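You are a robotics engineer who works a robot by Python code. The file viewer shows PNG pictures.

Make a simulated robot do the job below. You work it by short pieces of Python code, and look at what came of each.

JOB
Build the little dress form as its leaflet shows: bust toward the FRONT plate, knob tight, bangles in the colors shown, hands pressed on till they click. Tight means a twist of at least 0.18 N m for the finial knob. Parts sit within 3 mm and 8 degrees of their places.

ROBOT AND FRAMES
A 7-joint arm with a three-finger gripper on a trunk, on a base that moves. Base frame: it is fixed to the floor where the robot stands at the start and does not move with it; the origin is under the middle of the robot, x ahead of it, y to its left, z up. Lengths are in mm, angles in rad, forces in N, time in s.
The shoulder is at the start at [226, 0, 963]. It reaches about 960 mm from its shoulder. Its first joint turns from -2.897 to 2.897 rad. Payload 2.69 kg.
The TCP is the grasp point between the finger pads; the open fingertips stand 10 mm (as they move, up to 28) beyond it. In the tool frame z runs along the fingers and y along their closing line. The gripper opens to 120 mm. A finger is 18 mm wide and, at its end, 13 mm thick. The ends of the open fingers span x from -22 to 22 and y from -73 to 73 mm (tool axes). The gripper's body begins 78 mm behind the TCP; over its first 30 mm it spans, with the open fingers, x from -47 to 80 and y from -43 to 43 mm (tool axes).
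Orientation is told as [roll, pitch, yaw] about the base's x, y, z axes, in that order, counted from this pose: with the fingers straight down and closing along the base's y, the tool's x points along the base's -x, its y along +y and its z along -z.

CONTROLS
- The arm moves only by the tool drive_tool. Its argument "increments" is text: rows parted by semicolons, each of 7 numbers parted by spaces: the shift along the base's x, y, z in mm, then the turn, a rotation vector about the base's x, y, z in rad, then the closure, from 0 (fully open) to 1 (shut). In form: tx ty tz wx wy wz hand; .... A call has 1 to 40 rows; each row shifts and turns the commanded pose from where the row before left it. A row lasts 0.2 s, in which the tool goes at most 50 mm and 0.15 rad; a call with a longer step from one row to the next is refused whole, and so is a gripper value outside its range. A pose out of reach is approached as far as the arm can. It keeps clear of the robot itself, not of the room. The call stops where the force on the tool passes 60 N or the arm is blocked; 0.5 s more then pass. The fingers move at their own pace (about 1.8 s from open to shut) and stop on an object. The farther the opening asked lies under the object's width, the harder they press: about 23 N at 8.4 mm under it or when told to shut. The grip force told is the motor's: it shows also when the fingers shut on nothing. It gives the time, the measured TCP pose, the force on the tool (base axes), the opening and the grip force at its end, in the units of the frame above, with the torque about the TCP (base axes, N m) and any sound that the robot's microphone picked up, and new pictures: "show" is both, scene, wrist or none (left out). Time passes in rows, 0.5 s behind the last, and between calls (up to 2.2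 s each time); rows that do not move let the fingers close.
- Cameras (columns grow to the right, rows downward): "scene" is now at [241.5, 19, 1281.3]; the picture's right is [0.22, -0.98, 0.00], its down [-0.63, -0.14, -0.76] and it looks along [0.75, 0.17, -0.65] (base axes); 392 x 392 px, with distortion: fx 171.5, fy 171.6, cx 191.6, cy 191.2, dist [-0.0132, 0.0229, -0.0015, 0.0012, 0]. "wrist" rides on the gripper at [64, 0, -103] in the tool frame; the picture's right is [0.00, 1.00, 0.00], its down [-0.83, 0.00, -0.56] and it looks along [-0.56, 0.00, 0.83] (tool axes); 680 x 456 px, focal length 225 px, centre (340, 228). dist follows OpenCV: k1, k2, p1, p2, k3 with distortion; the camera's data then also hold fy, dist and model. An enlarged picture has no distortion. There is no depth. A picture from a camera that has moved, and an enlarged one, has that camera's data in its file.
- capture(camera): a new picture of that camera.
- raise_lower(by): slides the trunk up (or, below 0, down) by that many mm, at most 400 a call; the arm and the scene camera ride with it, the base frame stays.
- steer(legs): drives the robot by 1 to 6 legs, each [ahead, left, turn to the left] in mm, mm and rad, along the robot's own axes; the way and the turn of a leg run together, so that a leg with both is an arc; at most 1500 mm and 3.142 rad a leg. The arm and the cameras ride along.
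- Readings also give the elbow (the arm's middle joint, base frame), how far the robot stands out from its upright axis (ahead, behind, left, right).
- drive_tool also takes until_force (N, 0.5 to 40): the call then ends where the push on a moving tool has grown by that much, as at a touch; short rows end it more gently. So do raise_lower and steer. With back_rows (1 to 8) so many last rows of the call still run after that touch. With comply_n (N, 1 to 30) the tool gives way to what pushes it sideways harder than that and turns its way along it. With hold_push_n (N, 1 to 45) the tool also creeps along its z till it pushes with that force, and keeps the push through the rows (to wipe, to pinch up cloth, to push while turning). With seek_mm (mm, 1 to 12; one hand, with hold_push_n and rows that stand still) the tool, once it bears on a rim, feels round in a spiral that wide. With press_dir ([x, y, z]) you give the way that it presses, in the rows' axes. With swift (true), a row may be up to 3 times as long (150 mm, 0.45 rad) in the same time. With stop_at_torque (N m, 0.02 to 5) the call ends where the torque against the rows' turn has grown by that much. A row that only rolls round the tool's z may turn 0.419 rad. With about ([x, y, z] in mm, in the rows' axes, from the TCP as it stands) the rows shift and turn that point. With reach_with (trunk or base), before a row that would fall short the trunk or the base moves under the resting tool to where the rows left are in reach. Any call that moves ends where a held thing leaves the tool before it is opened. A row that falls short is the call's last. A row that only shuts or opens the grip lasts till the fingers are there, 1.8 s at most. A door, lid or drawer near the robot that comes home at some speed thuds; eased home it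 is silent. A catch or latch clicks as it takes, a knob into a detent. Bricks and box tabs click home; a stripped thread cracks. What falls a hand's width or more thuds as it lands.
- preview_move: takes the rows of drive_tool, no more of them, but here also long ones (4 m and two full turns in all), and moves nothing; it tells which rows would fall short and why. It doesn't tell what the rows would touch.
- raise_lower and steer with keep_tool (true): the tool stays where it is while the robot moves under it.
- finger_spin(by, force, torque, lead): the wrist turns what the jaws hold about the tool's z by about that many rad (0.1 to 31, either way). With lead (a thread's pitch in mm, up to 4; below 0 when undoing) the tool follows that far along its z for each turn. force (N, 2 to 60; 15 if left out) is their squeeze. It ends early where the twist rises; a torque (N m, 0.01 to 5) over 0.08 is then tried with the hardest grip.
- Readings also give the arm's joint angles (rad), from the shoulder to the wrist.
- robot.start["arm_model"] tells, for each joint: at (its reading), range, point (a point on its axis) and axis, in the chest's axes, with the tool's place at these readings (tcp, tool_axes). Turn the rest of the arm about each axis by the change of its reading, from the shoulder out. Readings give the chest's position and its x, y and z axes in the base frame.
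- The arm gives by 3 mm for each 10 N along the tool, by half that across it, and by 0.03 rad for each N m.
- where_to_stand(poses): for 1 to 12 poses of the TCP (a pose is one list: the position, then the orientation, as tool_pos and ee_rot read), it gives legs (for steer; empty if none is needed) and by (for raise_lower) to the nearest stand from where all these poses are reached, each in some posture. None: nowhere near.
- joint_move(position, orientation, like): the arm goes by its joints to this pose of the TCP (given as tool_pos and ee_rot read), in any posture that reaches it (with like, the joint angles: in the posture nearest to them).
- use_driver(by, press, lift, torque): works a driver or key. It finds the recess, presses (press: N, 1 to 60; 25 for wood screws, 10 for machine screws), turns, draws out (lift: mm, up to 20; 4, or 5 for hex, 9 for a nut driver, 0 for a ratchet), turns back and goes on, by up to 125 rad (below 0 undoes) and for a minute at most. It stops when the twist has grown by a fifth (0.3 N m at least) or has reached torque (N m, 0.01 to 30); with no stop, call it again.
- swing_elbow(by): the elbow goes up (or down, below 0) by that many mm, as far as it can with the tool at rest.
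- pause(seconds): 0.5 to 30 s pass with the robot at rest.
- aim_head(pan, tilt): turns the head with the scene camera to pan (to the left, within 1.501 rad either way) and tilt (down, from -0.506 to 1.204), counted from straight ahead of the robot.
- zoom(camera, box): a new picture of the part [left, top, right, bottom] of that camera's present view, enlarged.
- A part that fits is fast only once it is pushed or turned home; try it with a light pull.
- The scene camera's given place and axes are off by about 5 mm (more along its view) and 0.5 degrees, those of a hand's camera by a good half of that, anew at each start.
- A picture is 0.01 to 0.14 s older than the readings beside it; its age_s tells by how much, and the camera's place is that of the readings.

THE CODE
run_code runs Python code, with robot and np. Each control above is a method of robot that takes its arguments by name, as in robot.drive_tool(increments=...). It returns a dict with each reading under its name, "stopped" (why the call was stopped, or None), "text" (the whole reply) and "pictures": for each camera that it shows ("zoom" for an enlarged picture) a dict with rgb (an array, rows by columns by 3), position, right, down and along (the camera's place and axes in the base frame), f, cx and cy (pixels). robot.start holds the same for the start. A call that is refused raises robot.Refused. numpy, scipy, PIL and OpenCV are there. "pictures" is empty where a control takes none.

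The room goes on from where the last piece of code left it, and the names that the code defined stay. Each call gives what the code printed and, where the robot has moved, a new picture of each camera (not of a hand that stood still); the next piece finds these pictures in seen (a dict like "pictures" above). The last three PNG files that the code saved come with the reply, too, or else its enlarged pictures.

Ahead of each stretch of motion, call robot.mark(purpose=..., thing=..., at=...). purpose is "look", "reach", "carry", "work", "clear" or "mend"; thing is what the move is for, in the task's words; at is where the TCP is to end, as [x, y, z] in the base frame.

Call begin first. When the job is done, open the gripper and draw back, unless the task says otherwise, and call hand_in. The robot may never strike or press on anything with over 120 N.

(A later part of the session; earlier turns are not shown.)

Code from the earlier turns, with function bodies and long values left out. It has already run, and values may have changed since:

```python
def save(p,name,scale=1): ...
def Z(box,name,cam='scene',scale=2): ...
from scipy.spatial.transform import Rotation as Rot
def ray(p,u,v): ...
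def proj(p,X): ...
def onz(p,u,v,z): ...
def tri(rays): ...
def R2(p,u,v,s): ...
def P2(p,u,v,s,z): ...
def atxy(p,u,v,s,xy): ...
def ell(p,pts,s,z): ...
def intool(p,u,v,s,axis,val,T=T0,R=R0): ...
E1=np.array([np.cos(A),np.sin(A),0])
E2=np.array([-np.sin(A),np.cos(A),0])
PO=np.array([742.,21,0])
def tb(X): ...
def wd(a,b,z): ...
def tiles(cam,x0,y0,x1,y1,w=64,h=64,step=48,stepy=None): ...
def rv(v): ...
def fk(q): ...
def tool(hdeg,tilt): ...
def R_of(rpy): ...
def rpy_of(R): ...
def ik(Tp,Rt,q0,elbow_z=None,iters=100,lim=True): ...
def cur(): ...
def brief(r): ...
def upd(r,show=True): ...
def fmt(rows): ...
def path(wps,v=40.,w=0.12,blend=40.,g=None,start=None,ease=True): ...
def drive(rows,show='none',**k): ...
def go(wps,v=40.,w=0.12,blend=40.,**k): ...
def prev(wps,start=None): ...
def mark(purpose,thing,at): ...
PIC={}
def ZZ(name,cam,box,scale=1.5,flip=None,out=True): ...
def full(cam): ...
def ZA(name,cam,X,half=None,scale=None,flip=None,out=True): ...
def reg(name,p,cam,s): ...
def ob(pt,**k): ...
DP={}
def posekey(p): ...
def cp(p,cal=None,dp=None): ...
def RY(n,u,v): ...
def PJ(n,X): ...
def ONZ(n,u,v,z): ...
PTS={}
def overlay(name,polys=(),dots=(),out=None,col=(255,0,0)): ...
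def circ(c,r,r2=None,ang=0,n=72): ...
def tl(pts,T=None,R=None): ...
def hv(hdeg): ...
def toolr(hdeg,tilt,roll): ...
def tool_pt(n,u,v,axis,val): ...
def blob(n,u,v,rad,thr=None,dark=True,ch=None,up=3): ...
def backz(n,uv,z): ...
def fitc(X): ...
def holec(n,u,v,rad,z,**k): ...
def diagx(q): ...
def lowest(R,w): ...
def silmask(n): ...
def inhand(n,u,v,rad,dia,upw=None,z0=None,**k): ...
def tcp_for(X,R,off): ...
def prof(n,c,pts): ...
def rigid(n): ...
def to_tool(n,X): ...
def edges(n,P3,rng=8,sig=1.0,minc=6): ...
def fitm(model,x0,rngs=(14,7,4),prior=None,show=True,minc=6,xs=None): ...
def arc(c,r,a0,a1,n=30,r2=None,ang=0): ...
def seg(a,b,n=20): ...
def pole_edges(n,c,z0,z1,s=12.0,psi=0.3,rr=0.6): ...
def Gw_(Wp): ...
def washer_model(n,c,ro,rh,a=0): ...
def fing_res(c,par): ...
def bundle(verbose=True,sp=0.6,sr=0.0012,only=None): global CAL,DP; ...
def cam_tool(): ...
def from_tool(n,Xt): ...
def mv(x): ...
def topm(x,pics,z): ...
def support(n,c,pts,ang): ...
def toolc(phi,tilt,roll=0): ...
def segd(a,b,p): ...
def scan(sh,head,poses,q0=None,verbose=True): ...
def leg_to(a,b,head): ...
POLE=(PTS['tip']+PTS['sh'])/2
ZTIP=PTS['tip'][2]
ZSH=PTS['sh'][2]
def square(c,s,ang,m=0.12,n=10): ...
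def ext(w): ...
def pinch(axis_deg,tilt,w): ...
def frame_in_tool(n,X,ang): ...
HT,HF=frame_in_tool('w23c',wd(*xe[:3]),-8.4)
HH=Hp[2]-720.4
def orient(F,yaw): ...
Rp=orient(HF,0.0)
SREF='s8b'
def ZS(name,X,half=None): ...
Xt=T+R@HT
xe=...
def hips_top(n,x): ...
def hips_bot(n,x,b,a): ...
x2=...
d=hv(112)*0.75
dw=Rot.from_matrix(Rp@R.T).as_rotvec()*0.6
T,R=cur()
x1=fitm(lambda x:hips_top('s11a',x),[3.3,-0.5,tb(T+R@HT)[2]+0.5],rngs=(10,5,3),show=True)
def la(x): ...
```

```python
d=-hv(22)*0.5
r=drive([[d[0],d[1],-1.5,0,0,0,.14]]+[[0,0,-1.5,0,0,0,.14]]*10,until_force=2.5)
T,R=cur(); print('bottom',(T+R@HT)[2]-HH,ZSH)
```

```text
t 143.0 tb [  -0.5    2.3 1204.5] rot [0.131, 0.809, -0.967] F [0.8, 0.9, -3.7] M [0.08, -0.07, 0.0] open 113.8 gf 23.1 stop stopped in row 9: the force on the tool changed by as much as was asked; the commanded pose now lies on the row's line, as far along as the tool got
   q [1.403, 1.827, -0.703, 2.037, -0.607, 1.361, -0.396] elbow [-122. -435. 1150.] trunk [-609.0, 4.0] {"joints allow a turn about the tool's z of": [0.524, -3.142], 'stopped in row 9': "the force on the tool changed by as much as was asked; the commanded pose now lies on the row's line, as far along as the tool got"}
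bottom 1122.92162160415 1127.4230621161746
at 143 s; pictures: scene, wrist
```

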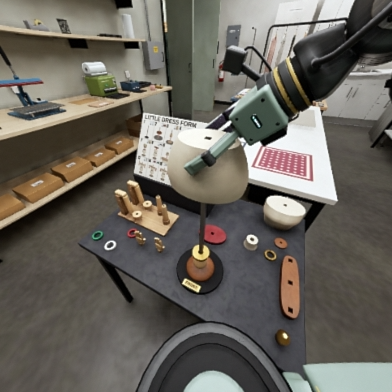

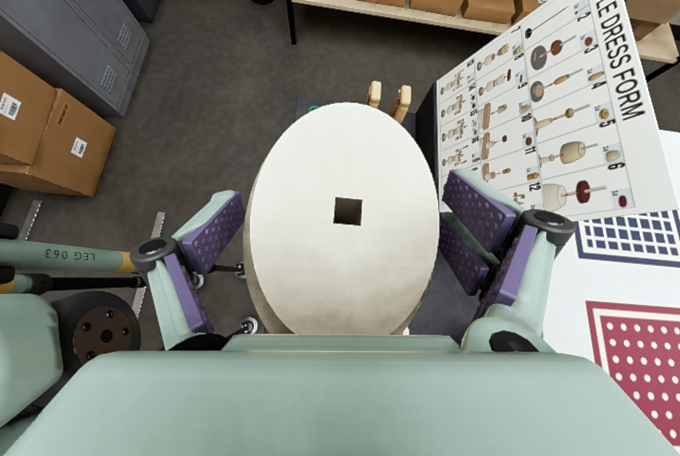

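```python
def mean_f(sec=1.0):
    r=robot.pause(seconds=sec); upd(r,False); F=np.array(r.get('mean force',r['force'])); M=np.array(r['ft_torque']); print('F',tb(PO+F).round(2),'M',tb(PO+M).round(3),'tb',tb(r['tool_pos']).round(1),r['ee_rot'],[k for k in r if k not in robot.start]); return F,M
F,M=mean_f()
ZZ('w25b','wrist',[170,90,510,318],flip=False,out=False)
xe=fitm(lambda x:[('w25b',arc(wd(*x[:3]),43.1,-10,190,60,58.24,x[3]))]+[('w25b',P) for P in square(wd(*x[:3]),12.66,x[3])],[*tb(from_tool('w25b',HT)),0],rngs=(8,4,3),show=False); print(to_tool('w25b',wd(*xe[:3]))-HT)
ZS('s11b',POLE+[0,0,1180],50)
x1=fitm(lambda x:hips_top('s11b',x),[3.3,-0.5,tb(T+R@HT)[2]+0.5],rngs=(10,5,3),show=True); la(x1)
```

```text
F [ 1.72  0.05 -3.22] M [ 0.021 -0.12  -0.02 ] tb [  -0.5    2.3 1204.6] [0.132, 0.809, -0.965] ['mean force']
fit [  -0.04   -1.03 1221.48   -0.42] sd [0.04 0.05 0.07 0.18] med res 0.31 n 98
[-0.056  0.038 -0.302]
fit [   1.3    -1.01 1222.7 ] sd [0.32 0.16 0.16] med res 0.54 n 110
along -1.52 lateral 0.03
at 144 s; pictures: scene, wrist, s11b.png
```

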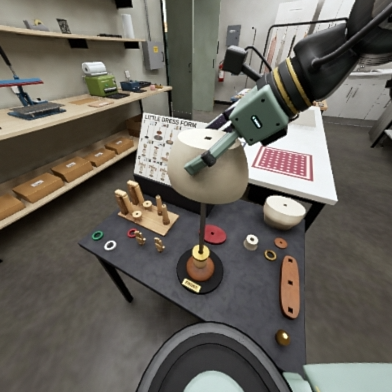

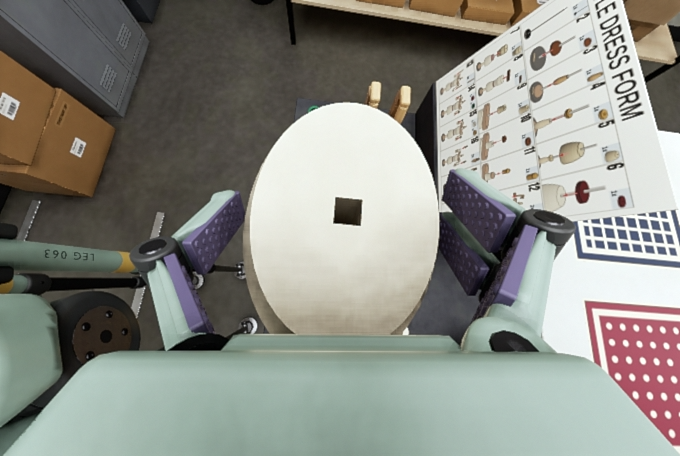

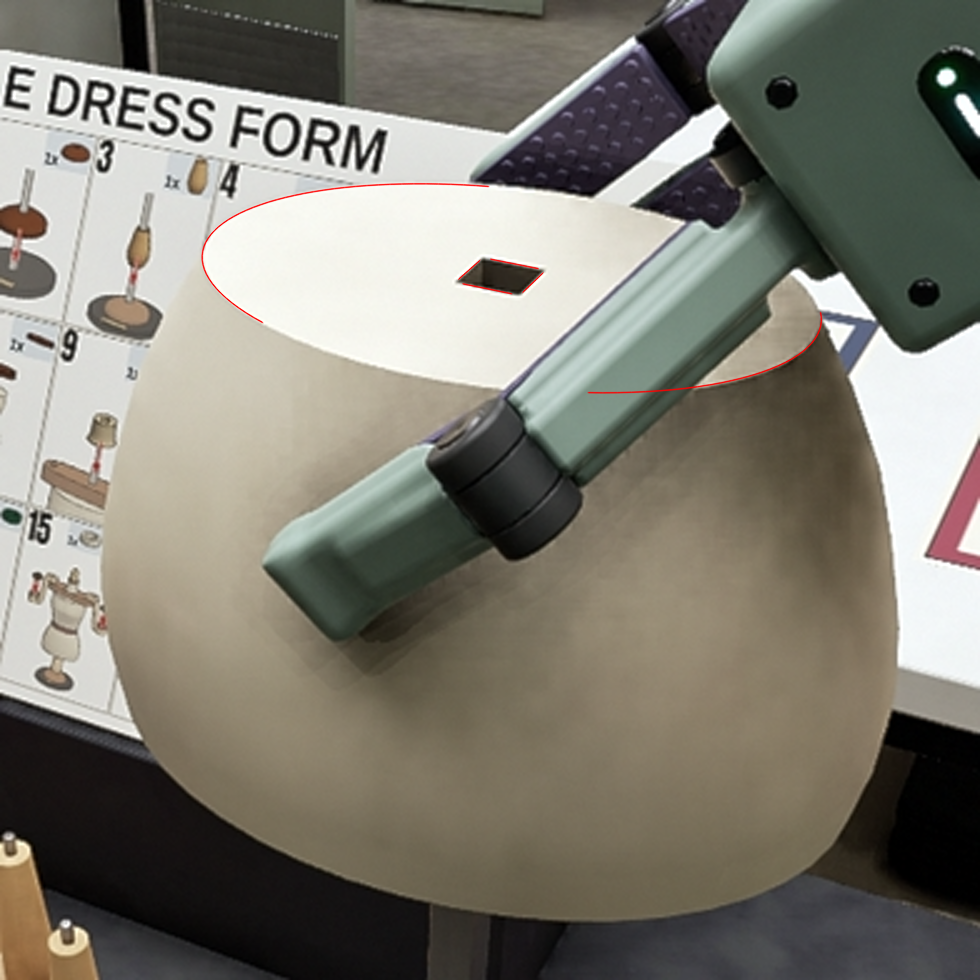

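```python
d=1.5*E1+0.1*E2
r=drive([[d[0],d[1],0,0,0,0,.14],[0,0,0,0,0,0,.14],[0,0,0,0,0,0,.14],[0,0,0,0,0,0,.14]])
F=tb(PO+np.array(r['mean force'])); print(F)
if np.hypot(*F[:2])<1.0:
    r=upd(robot.raise_lower(by=-110,until_force=3)); F,M=mean_f(0.5)
```

```text
t 144.8 tb [   0.1    2.8 1203.9] rot [0.127, 0.808, -0.97] F [-0.7, 0.1, -2.4] M [0.0, 0.02, 0.01] open 113.8 gf 23.1 stop None
   q [1.4, 1.831, -0.707, 2.032, -0.607, 1.363, -0.396] elbow [-121. -432. 1148.] trunk [-609.0, 4.0] {'mean force': [-0.07, -0.14, -2.43], "joints allow a turn about the tool's z of": [0.524, -3.142]}
[-0.123 -0.097 -2.43 ]
t 150.5 tb [  -1.    3. 1118.] rot [0.126, 0.808, -0.97] F [-0.4, -1.3, -2.4] M [0.02, 0.02, 0.0] open 113.8 gf 23.7 stop the force on the tool changed by as much as was asked; the commanded pose is now the measured one
   q [1.398, 1.827, -0.707, 2.033, -0.611, 1.363, -0.393] elbow [-123. -432. 1064.] trunk [-523.0, 91.0] {}
F [ 0.07 -0.45 -2.7 ] M [0.008 0.018 0.01 ] tb [  -0.7    3.1 1117.7] [0.126, 0.809, -0.971] ['mean force']
at 151 s; pictures: scene, wrist
```

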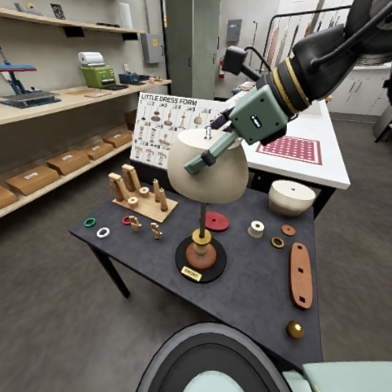

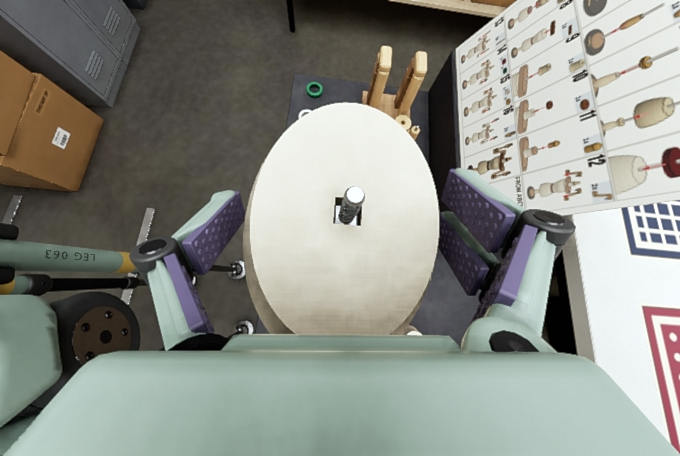

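```python
T,R=cur(); ZA('w26a','wrist',T+R@HT,57,flip=False)
r=upd(robot.raise_lower(by=-95,until_force=4)); F,M=mean_f(0.5)
ZS('s12a',POLE+[0,0,1120],60)
```

```text
t 154.9 tb [   0.1    2.5 1070.1] rot [0.127, 0.808, -0.97] F [-0.9, -0.2, -2.2] M [0.01, 0.02, -0.01] open 113.8 gf 22.5 stop the force on the tool changed by as much as was asked; the commanded pose is now the measured one
   q [1.396, 1.829, -0.705, 2.032, -0.611, 1.365, -0.393] elbow [-120. -433. 1017.] trunk [-475.0, 138.0] {}
F [ 0.08 -0.65 -2.83] M [-0.005  0.013  0.01 ] tb [   0.3    2.5 1069.8] [0.125, 0.808, -0.97] ['mean force']
at 155 s; pictures: scene, wrist, w26a.png, s12a.png
```

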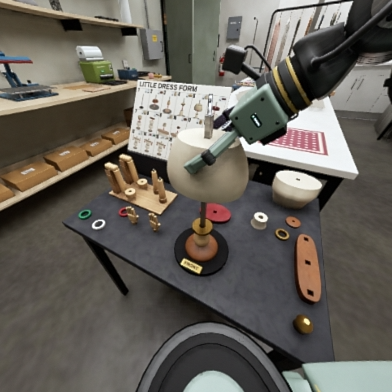

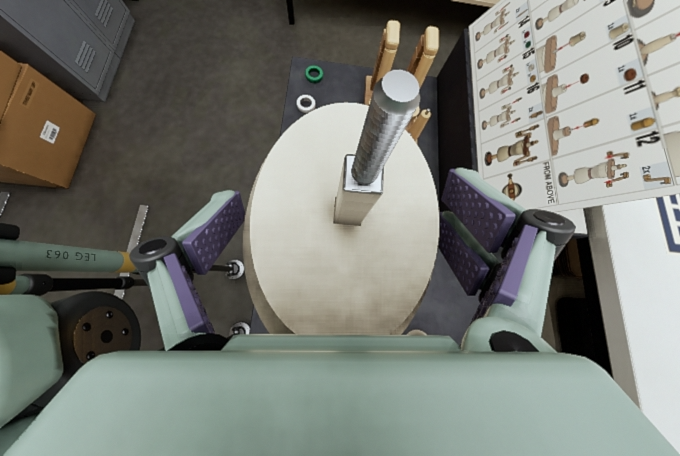

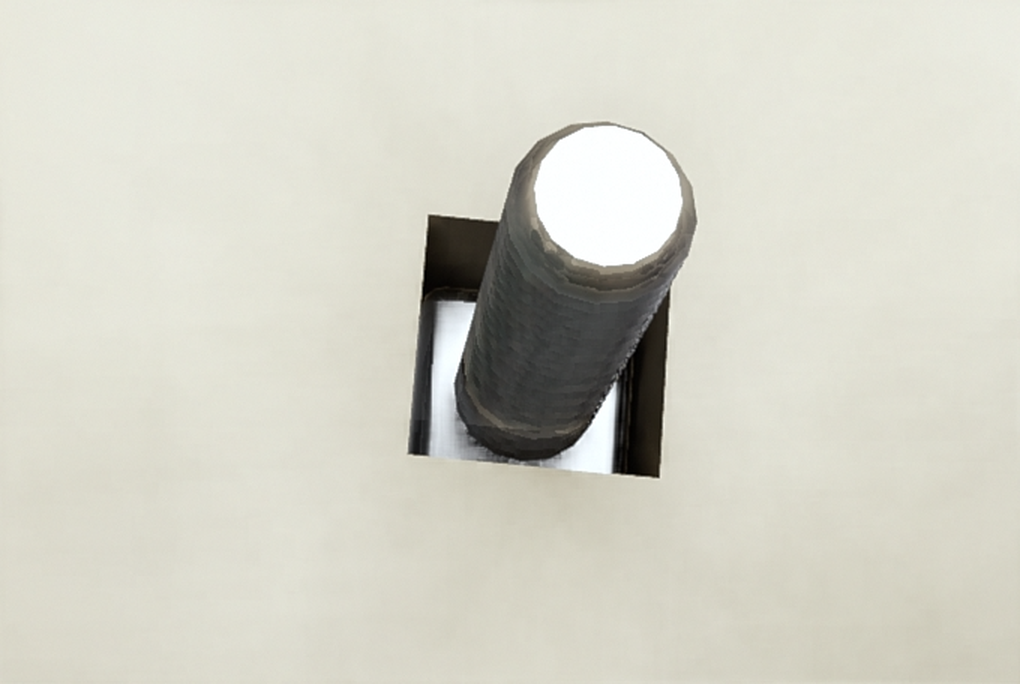

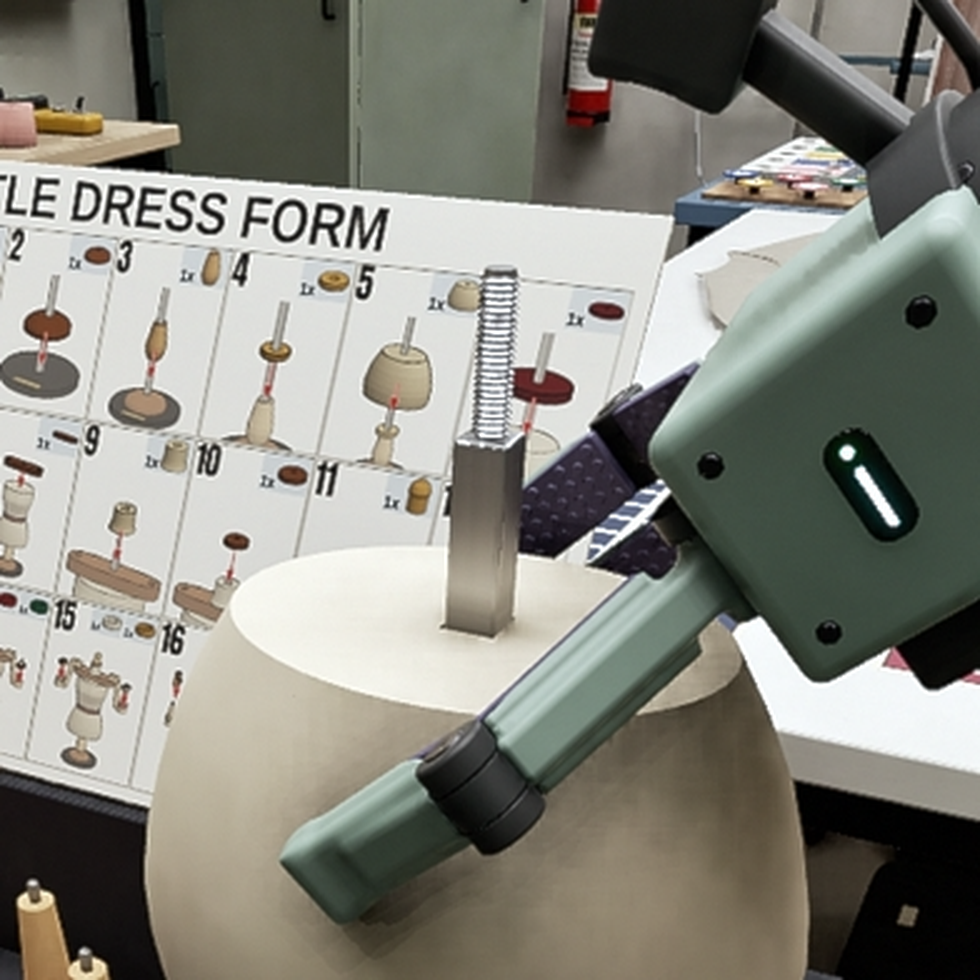

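```python
d=-0.45*E2
r=drive([[d[0],d[1],-2,0,0,0,.14],[0,0,-3,0,0,0,.14]])
r=upd(robot.raise_lower(by=-(r['tool_pos'][2]-915),until_force=6)); F,M=mean_f(0.5)
T,R=cur(); print('bottom',(T+R@HT)[2]-HH)
```

```text
t 156.1 tb [   0.8    2.  1066.4] rot [0.119, 0.81, -0.973] F [-1.1, 0.1, -2.2] M [-0.01, 0.11, -0.02] open 113.8 gf 23.2 stop None
   q [1.4, 1.819, -0.712, 2.04, -0.613, 1.361, -0.394] elbow [-120. -433. 1010.] trunk [-475.0, 138.0] {"joints allow a turn about the tool's z of": [0.524, -3.142]}
t 165.3 tb [  1.    2.9 922.2] rot [0.124, 0.81, -0.972] F [-0.6, 0.7, 1.3] M [-0.03, 0.13, 0.01] open 113.8 gf 23.2 stop the force on the tool changed by as much as was asked; the commanded pose is now the measured one
   q [1.4, 1.815, -0.712, 2.046, -0.616, 1.36, -0.391] elbow [-119. -437.  868.] trunk [-333.0, 280.0] {}
F [-0.26  0.99  0.05] M [ 0.046  0.122 -0.01 ] tb [  0.9   3.  922.2] [0.124, 0.81, -0.972] ['mean force']
bottom 840.6119761238575
at 166 s; pictures: scene, wrist
```

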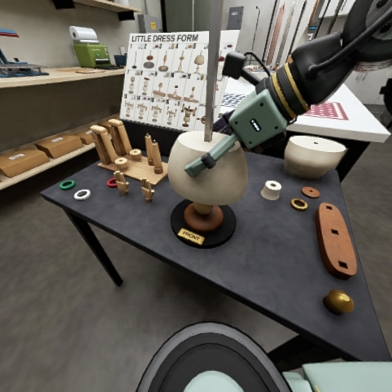

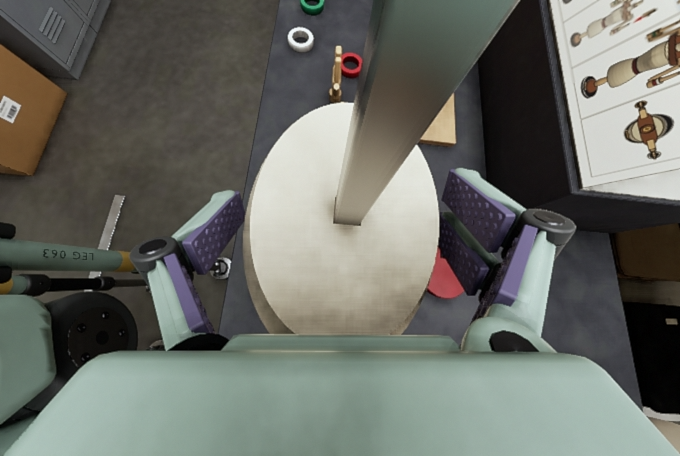

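```python
T,R=cur(); Wa=PTS['waist']; yw=2.5
Rwa=toolc(90+yw,41); e=ext(87); hh=hv(90+yw); corner=(Rwa@np.array([-9,-43.5,e]))@hh
Gwa=Wa-hh*(corner-2); Gwa[2]=719.6-lowest(Rwa,87); print(tb(Gwa),corner,lowest(Rwa,87))
P1=T-E2*75+[0,0,60]
mark('clear','hips (step 5)',P1)
r=drive([[0,0,0,0,0,0,0]])
wps=[(P1,None,0),(wd(150,-75,940),Rwa,0.1),(Gwa-hh*15+[0,0,55],Rwa,0.14)]
prev(wps+[(Gwa,Rwa)])
r=go(wps[:1],v=25)
mark('reach','red waist disc (step 6)',Gwa)
r=go(wps[1:],v=35,show='both')
ZA('w27a','wrist',Wa,105,flip=False)
```

```text
[162.925   9.925 750.851] 7.82664668661361 -31.25057223999021
t 166.3 tb [  1.    2.9 922.2] rot [0.122, 0.81, -0.972] F [0.1, 0.2, 0.4] M [0.03, 0.0, 0.02] open 120.0 gf 0.0 stop None
   q [1.398, 1.815, -0.712, 2.044, -0.616, 1.36, -0.391] elbow [-119. -437.  868.] trunk [-333.0, 280.0] {'mean force': [-0.36, 0.08, -0.17], "joints allow a turn about the tool's z of": [0.698, -3.142]}
every row is in reach
t 167.9 tb [  1.8 -72.  983.9] rot [0.124, 0.81, -0.972] F [0.4, -0.1, -0.2] M [-0.01, -0.02, 0.0] open 120.0 gf 0.1 stop None
   q [1.445, 1.824, -0.599, 1.833, -0.536, 1.599, -0.452] elbow [-137. -440.  874.] trunk [-333.0, 280.0] {"joints allow a turn about the tool's z of": [0.524, -2.967]}
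t 170.5 tb [160.1  -4.4 804.3] rot [-0.006, 0.718, -1.091] F [-0.6, -1.1, -0.4] M [-0.02, 0.01, 0.01] open 103.9 gf 0.1 stop None
   q [1.196, 1.702, -1.084, 1.785, -0.89, 1.426, -0.606] elbow [ -48. -399.  818.] trunk [-333.0, 280.0] {"joints allow a turn about the tool's z of": [1.571, -2.618]}
at 170 s; pictures: scene, wrist, w27a.png
```

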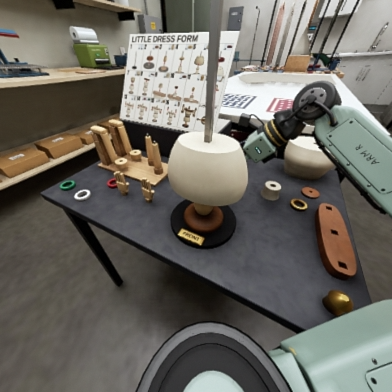

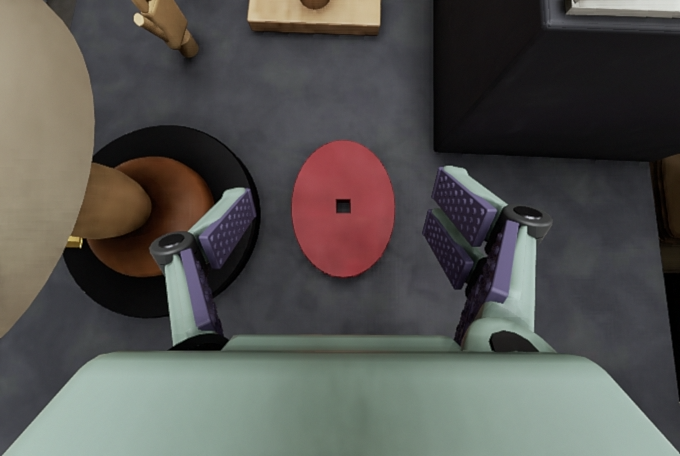

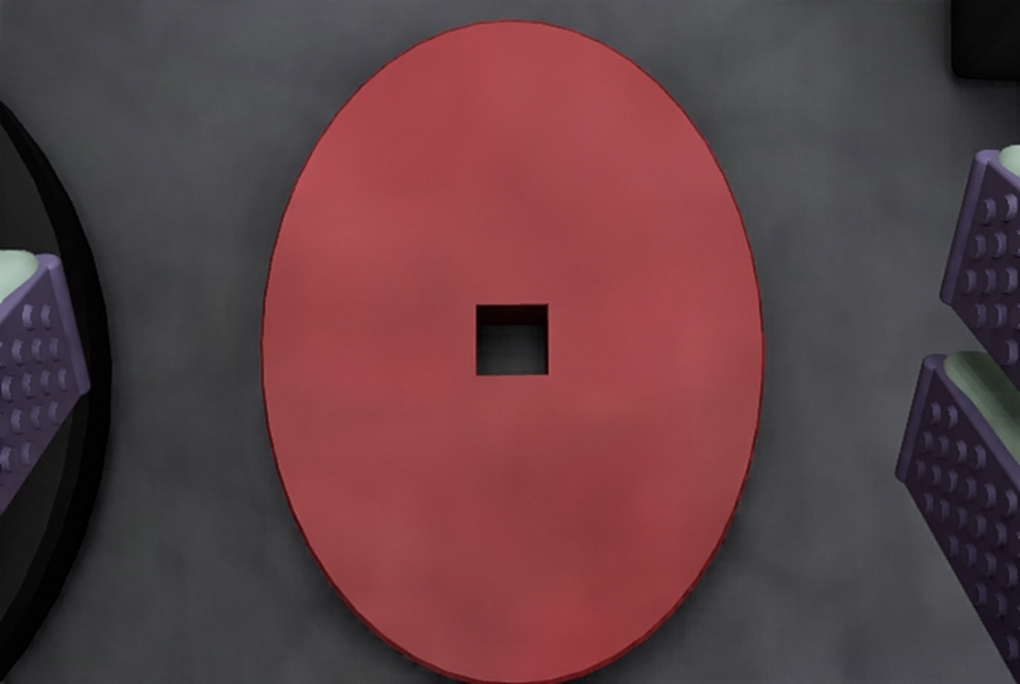

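```python
r=upd(robot.raise_lower(by=130,keep_tool=True))
ZA('w27b','wrist',Wa,112,flip=False)
def waist_m(n,x,b,a): c=wd(*x[:3]); return [(n,circ(c-[0,0,1],b,a,x[3],n=80))]+[(n,P) for P in square(c,12.66,x[3])]
xw=fitm(lambda x:waist_m('w27b',[x[0],x[1],Wa[2],x[2]],x[3],x[4]),[*tb(Wa)[:2],2.5,43.7,59.3],rngs=(10,5,3)); print(tb(Wa))
ZS('s13a',wd(-70,-283,750),45)
```

```text
t 173.1 tb [161.8  -5.1 803. ] rot [-0.001, 0.719, -1.092] F [-0.9, 0.3, 0.7] M [0.02, 0.0, -0.01] open 103.9 gf 0.1 stop None
   q [1.267, 1.525, -1.288, 1.946, -1.066, 1.278, -0.672] elbow [ -61. -418.  877.] trunk [-463.0, 150.0] {}
fit [161.84  16.03   3.14  44.17  59.71] sd [0.02 0.04 0.12 0.04 0.05] med res 0.27 n 121
[162.671  15.747 735.533]
at 173 s; pictures: scene, wrist, w27b.png, s13a.png
```

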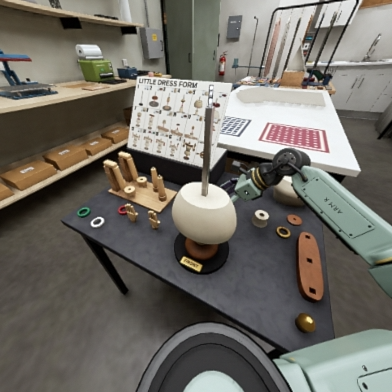

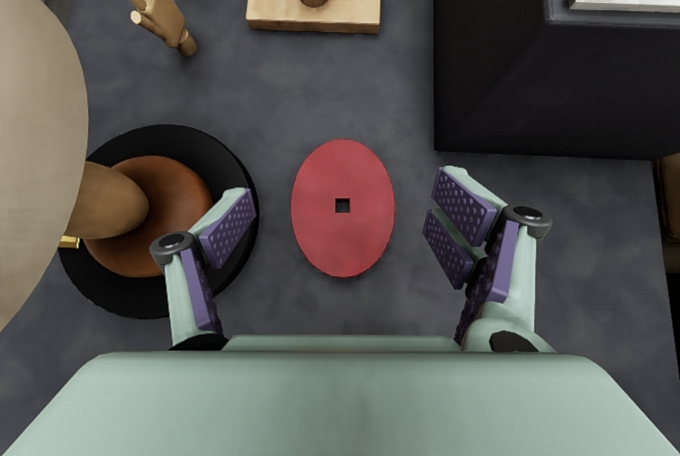

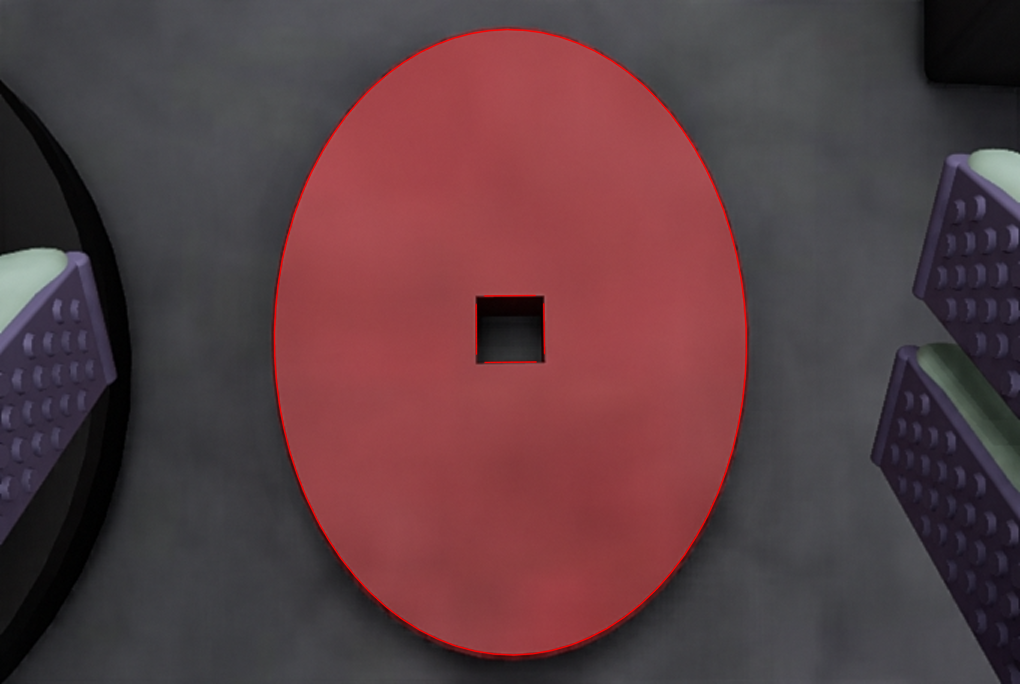

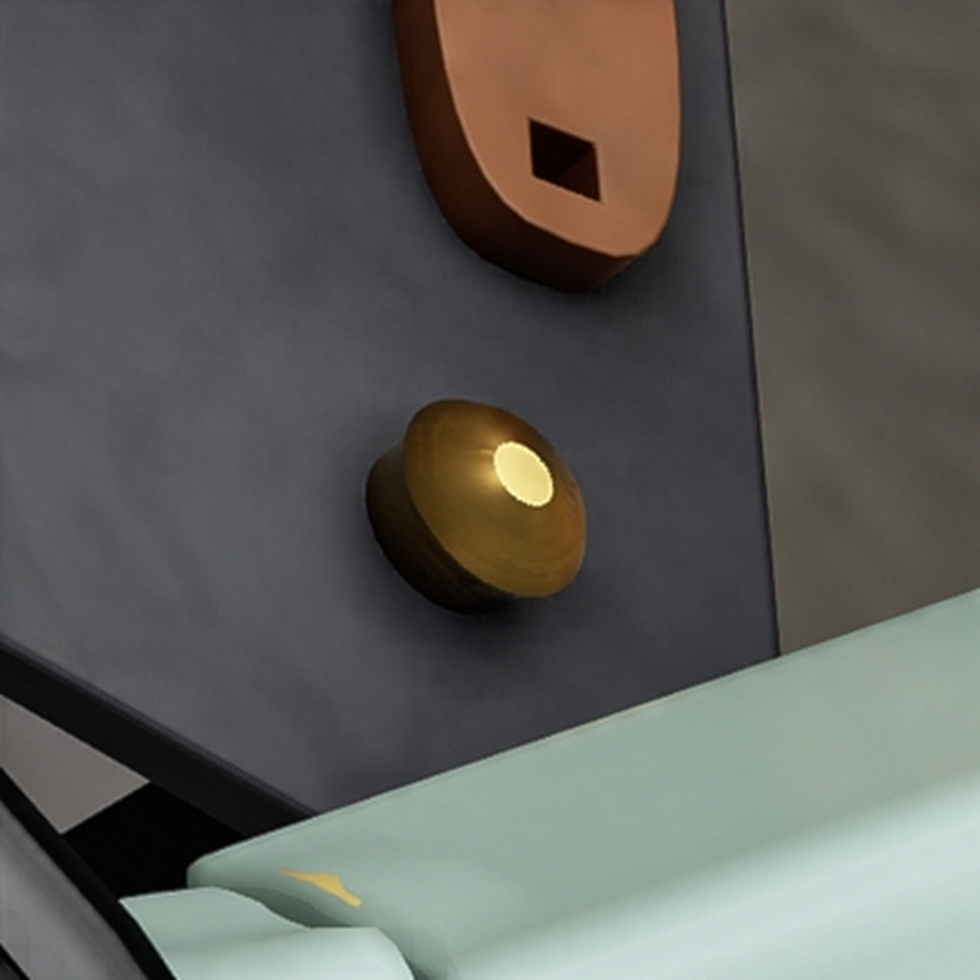

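```python
print(PJ('s13a',PTS['knob']))
yw=3.0; Rwa=toolc(90+yw,41); hh=hv(90+yw); T,R=cur()
Wc=(T+R@to_tool('w27b',wd(xw[0],xw[1],Wa[2]))+Wa)/2
Gwa=Wc-hh*(corner-2); Gwa[2]=719.6-lowest(Rwa,87); print(tb(Gwa))
r=go([(Gwa+[0,0,12],Rwa,0.16),(Gwa,Rwa,0.16)],v=18,blend=10)
ZZ('w28a','wrist',[170,90,510,318],flip=False)
T,R=cur()
xw=fitm(lambda x:waist_m('w28a',x,44.1,59.6),[*tb(Wa),3],rngs=(10,5,3),show=False)
Wt=to_tool('w28a',wd(*xw[:3])); rel=R@Wt; print('rel: along',rel@hh,'side',rel@hv(yw),'z',rel[2],'want',corner-2,0,735.5-Gwa[2])
```

```text
[[525.295 473.83 ]]
[162.789  10.678 750.851]
t 174.7 tb [161.3  12.1 751.5] rot [0.002, 0.71, -1.081] F [-0.6, 0.0, 0.0] M [-0.01, 0.02, -0.01] open 100.8 gf 0.1 stop None
   q [1.248, 1.471, -1.384, 1.967, -1.157, 1.215, -0.686] elbow [ -55. -416.  857.] trunk [-463.0, 150.0] {"joints allow a turn about the tool's z of": [3.491, -2.443]}
fit [161.94  15.67 735.45   3.18] sd [0.03 0.04 0.07 0.13] med res 0.28 n 119
rel: along 5.751811975073855 side -0.4213519052807191 z -17.724326222375296 want 5.82664668661361 0 -15.350572239990242
at 175 s; pictures: scene, wrist, w28a.png
```

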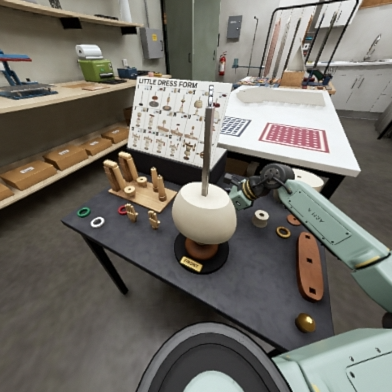

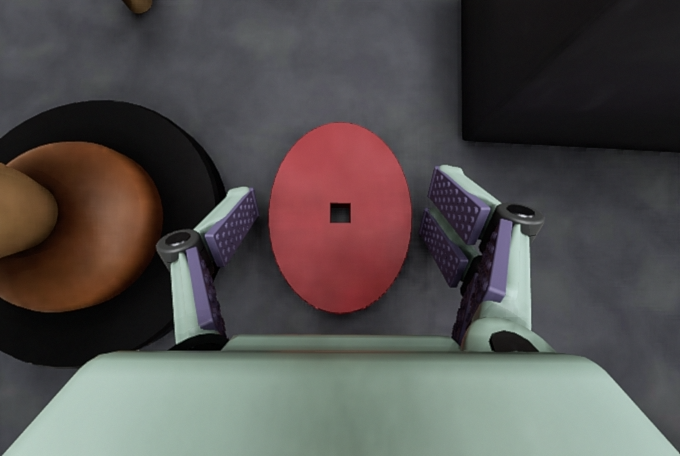

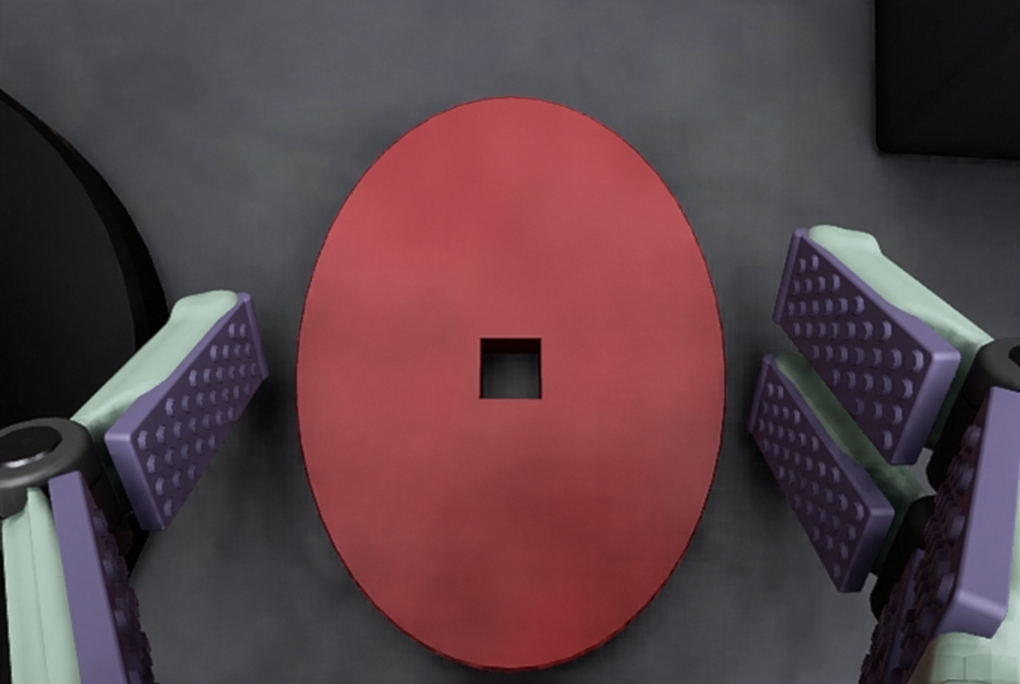

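```python
r=drive([[0,0,-1.7,0,0,0,0.19],[0,0,0,0,0,0,0.35],[0,0,0,0,0,0,0.35]])
ZZ('w28b','wrist',[170,90,510,318],flip=False)
mark('carry','red waist disc (step 6)',POLE+[0,0,971])
r=drive([[0,0,2,0,0,0,0.35],[0,0,6,0,0,0,0.35],[0,0,7,0,0,0,0.35],[0,0,3,0,0,0,0.35]])
ZZ('w28c','wrist',[170,90,510,318],flip=False)
T,R=cur()
for n,z in (('w28b',735.5),('w28c',753)):
    xw=fitm(lambda x:waist_m(n,x,44.1,59.6),[*tb(from_tool(n,Wt-R.T@[0,0,-1.7])),3],rngs=(10,5,3),show=False); print(to_tool(n,wd(*xw[:3])))
    if n=='w28b': WT,WF=frame_in_tool(n,wd(*xw[:3]),xw[3])
```

```text
t 175.8 tb [160.4   9.9 750.4] rot [0.005, 0.709, -1.079] F [0.3, 0.1, 1.3] M [0.06, -0.06, 0.03] open 88.7 gf 22.8 stop None
   q [1.251, 1.468, -1.388, 1.97, -1.161, 1.211, -0.688] elbow [ -60. -413.  854.] trunk [-463.0, 150.0] {'mean force': [0.22, 0.44, 1.69], "joints allow a turn about the tool's z of": [3.491, -2.443]}
t 176.9 tb [161.9   9.3 768.9] rot [0.002, 0.709, -1.08] F [0.0, 0.1, -0.8] M [-0.01, 0.01, 0.0] open 88.7 gf 23.8 stop None
   q [1.244, 1.491, -1.354, 1.962, -1.133, 1.232, -0.675] elbow [ -58. -414.  869.] trunk [-463.0, 150.0] {"joints allow a turn about the tool's z of": [3.142, -2.443]}
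fit [161.37  15.94 734.62   3.12] sd [0.03 0.04 0.07 0.14] med res 0.31 n 121
[-5.727  0.182 16.14 ]
fit [162.14  15.3  753.34   3.16] sd [0.03 0.04 0.08 0.14] med res 0.3 n 120
[-5.765  0.162 16.184]
at 177 s; pictures: scene, wrist, w28b.png, w28c.png
```

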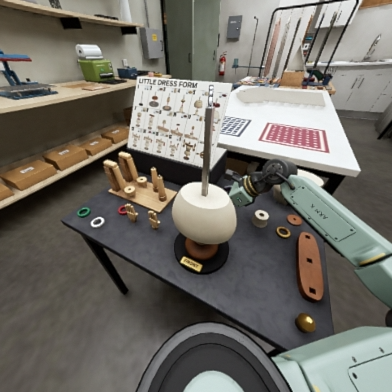

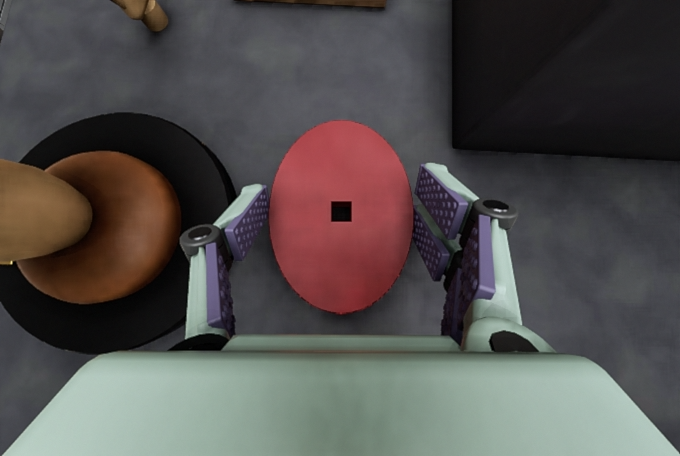

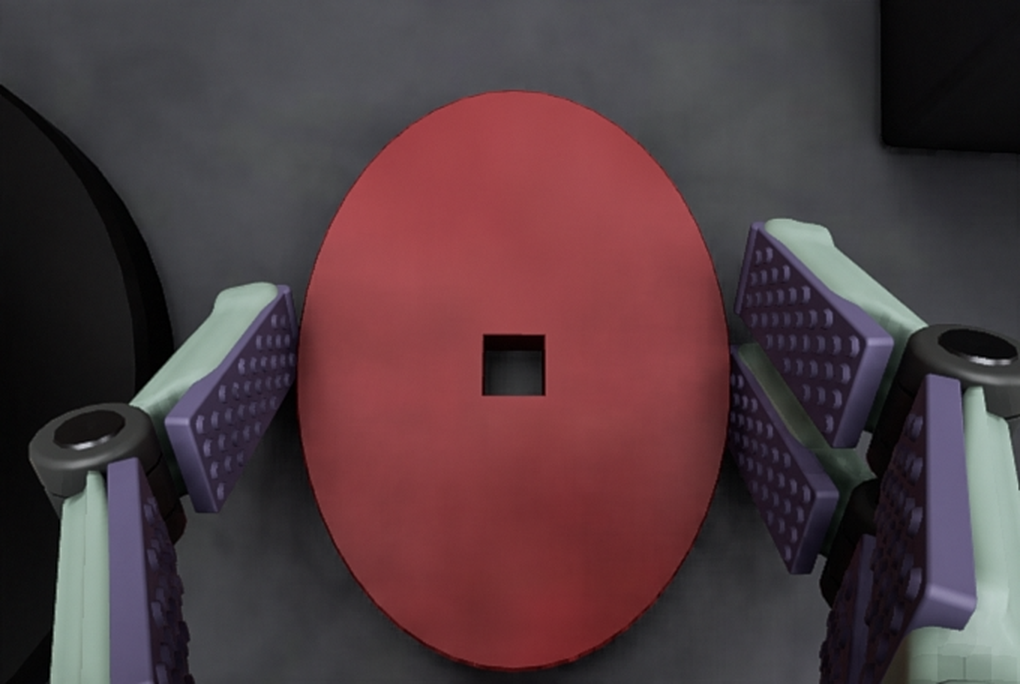

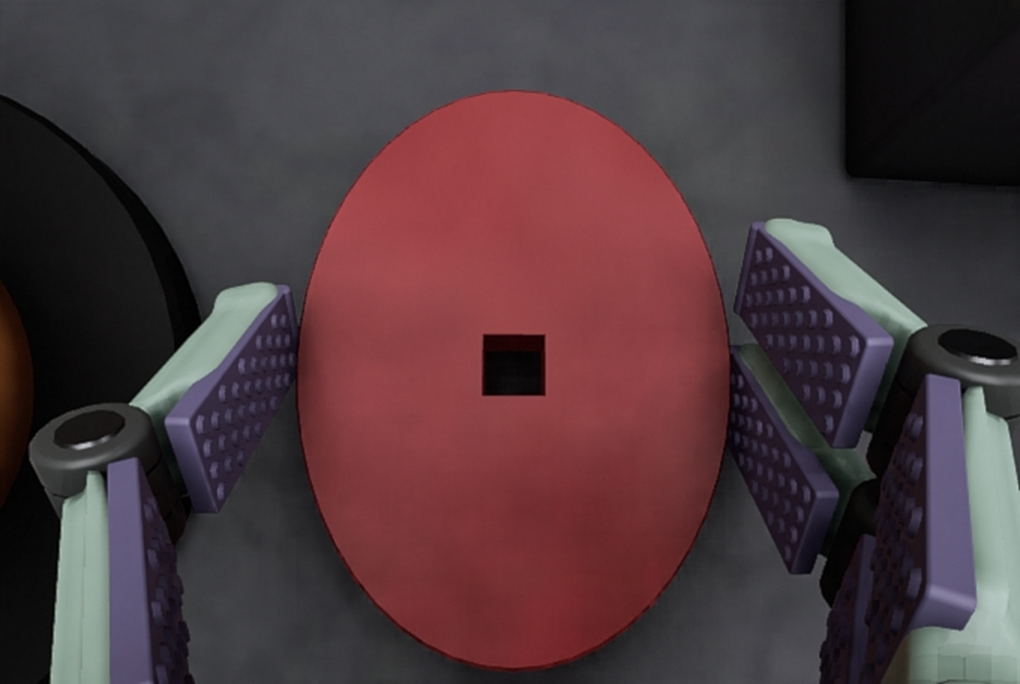

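```python
Rp=orient(WF,0.0); Tg=tcp_for(POLE+[0,0,ZTIP+15+5],Rp,WT); print(tb(Tg))
r=upd(robot.raise_lower(by=147))
wps=[(wd(140,0,1130),None),(wd(95,-4,1208),Rp),(Tg+[0,0,10],Rp),(Tg,Rp)]
prev(wps)
r=go(wps,v=32,blend=40)
T,R=cur(); ZA('w29a','wrist',T+R@WT,57,flip=False); print('by reading',tb(T+R@WT),'by camera reading',tb(from_tool('w29a',WT)))
```

```text
[   2.502   -6.744 1193.813]
t 179.3 tb [161.5  10.  915.1] rot [0.002, 0.709, -1.08] F [0.1, 0.4, -0.8] M [-0.02, -0.03, 0.02] open 88.7 gf 22.4 stop None
   q [1.244, 1.494, -1.356, 1.962, -1.129, 1.229, -0.675] elbow [ -58. -413. 1015.] trunk [-610.0, 3.0] {}
every row is in reach
t 182.7 tb [   1.    -5.7 1194.7] rot [0.006, 0.711, -1.13] F [-0.1, -0.7, -0.4] M [-0.01, 0.02, 0.0] open 88.7 gf 22.8 stop None
   q [1.382, 1.861, -0.717, 2.011, -0.627, 1.449, -0.281] elbow [-119. -426. 1160.] trunk [-610.0, 3.0] {"joints allow a turn about the tool's z of": [0.349, -3.142]}
by reading [   1.214    0.449 1178.734] by camera reading [   2.395   -0.065 1180.031]
at 183 s; pictures: scene, wrist, w29a.png
```

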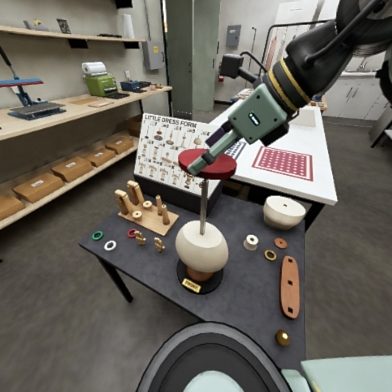

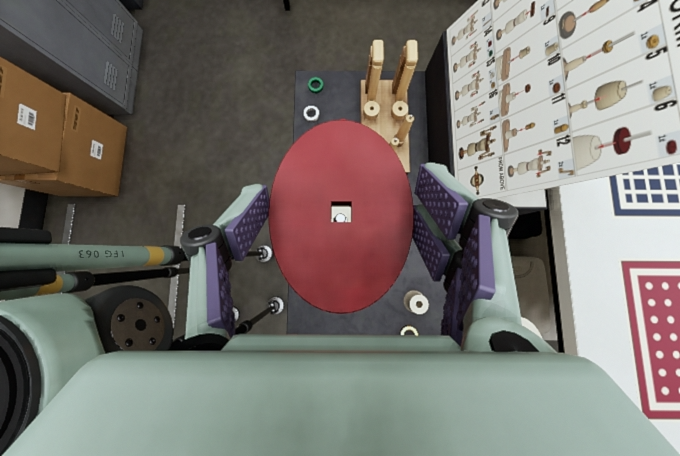

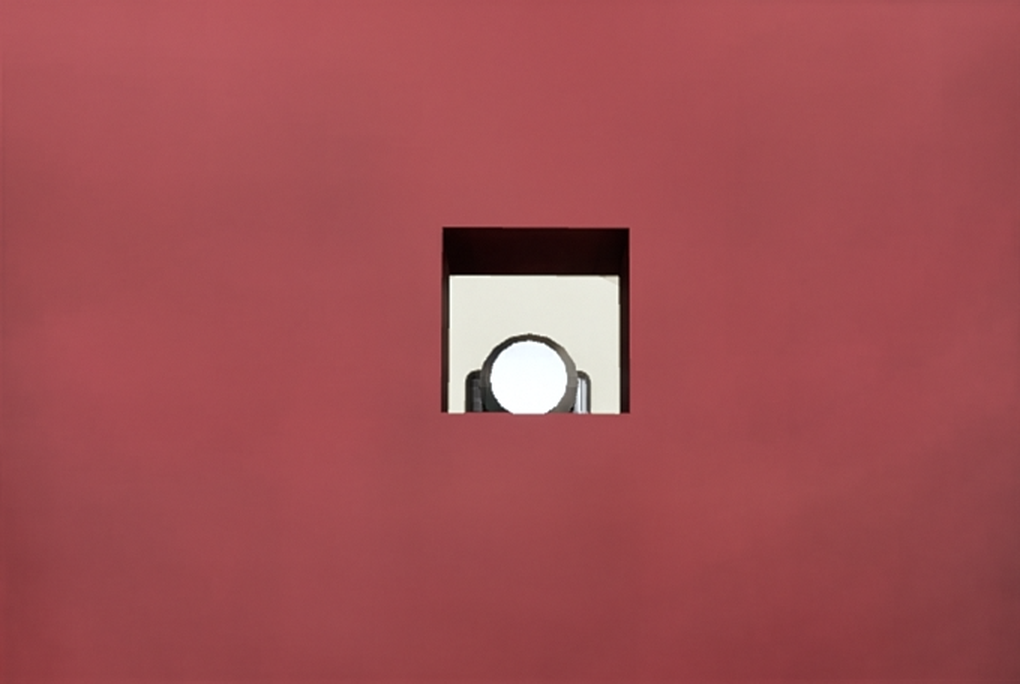

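```python
def hole_vs_tip(n,top_t,zoff=0,tipuv=None,a0=0,a1=360,s=12.66,yaw=0):
    Xt=from_tool(n,top_t)
    xs=fitm(lambda x:[(n,P) for P in square(wd(x[0],x[1],Xt[2]),x[2],x[3])],[*tb(Xt)[:2],s,yaw],rngs=(10,5,3),show=False)
    t0=tb(ONZ(n,*tipuv,ZTIP)) if tipuv else tb(POLE)
    xt=fitm(lambda x:[(n,arc(wd(x[0],x[1],ZTIP),x[2],a0,a1,40))],[t0[0],t0[1],3.0],rngs=(6,4,3),show=False)
    print('hole - tip',xs[:2]-xt[:2],'top z',Xt[2].round(1)); return xs[:2]-xt[:2],xs,xt
o,xs,xt=hole_vs_tip('w29a',WT,tipuv=(529,378),a0=-45,a1=225)
ZA('w29b','wrist',wd(180,-150,750),70,flip=False,out=False)
d=-o[0]*E1-o[1]*E2; dz=(ZSH+15+4)-1179.5
r=drive([[d[0],d[1],-3,0,0,0,.35]]+[[0,0,(dz+3)/6,0,0,0,.35]]*6,until_force=3)
T,R=cur(); ZA('w29c','wrist',T+R@WT,57,flip=False); print('by reading',tb(T+R@WT),'by camera reading',tb(from_tool('w29c',WT)))
```

```text
fit [ 2.39 -0.23 12.81  0.17] sd [0.02 0.02 0.02 0.22] med res 0.15 n 40
fit [ 2.02 -0.65  3.03] sd [0.02 0.02 0.02] med res 0.04 n 40
hole - tip [0.376 0.429] top z 1180.0
t 184.5 tb [   1.    -5.7 1160.9] rot [0.004, 0.712, -1.127] F [1.3, 0.7, -1.2] M [0.04, 0.01, -0.01] open 88.7 gf 23.0 stop None
   q [1.403, 1.801, -0.754, 2.1, -0.668, 1.408, -0.284] elbow [-119. -437. 1144.] trunk [-610.0, 3.0] {"joints allow a turn about the tool's z of": [0.698, -3.142]}
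by reading [   1.205    0.556 1144.94 ] by camera reading [   2.713   -0.213 1146.13 ]
at 184 s; pictures: scene, wrist, w29c.png
```

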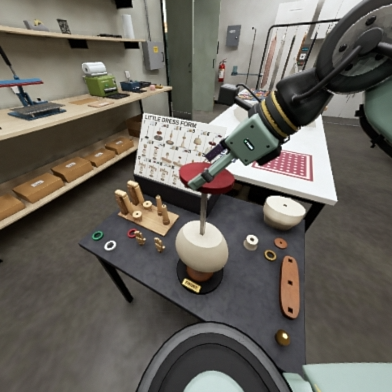

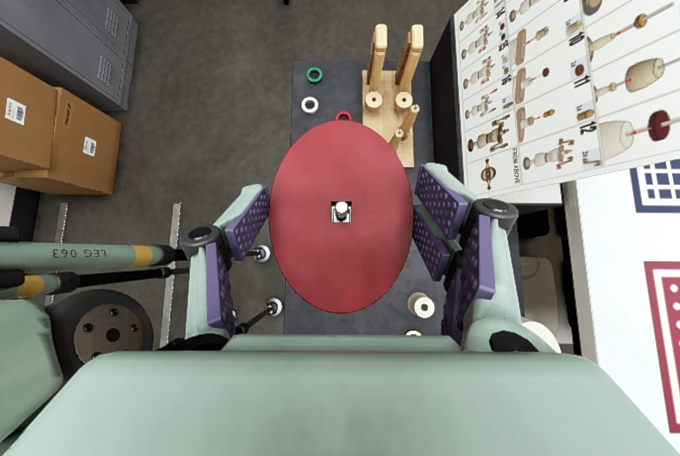

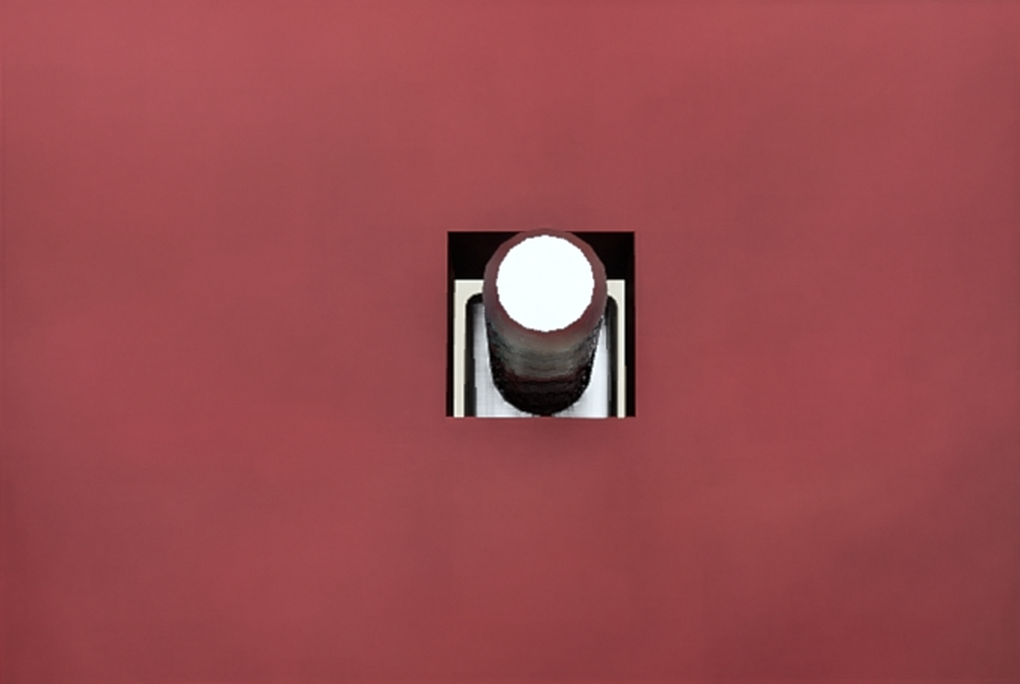

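```python
o,xs,xt=hole_vs_tip('w29c',WT,tipuv=(545,283))
if np.abs(o).max()<0.33:
    r=upd(robot.raise_lower(by=-25,until_force=3))
    T,R=cur(); ZA('w29d','wrist',T+R@WT,57,flip=False)
```

```text
fit [ 2.96 -0.66 12.29  0.22] sd [0.02 0.03 0.03 0.27] med res 0.18 n 33
fit [ 2.87 -0.09  3.02] sd [0.02 0.02 0.01] med res 0.3 n 40
hole - tip [ 0.091 -0.574] top z 1146.1
at 184 s; pictures: none, as the robot has not moved
```

```python
r=upd(robot.raise_lower(by=-25,until_force=3))
T,R=cur(); ZA('w29d','wrist',T+R@WT,57,flip=False)
ZS('s14a',POLE+[0,0,1185],60)
```

```text
t 185.6 tb [   1.4   -5.8 1157. ] rot [0.004, 0.712, -1.127] F [-1.0, 0.4, 0.7] M [-0.03, 0.05, 0.01] open 88.7 gf 22.9 stop the force on the tool changed by as much as was asked; the commanded pose is now the measured one
   q [1.407, 1.799, -0.757, 2.101, -0.668, 1.405, -0.288] elbow [-123. -440. 1137.] trunk [-608.0, 6.0] {}
at 186 s; pictures: scene, wrist, w29d.png, s14a.png
```

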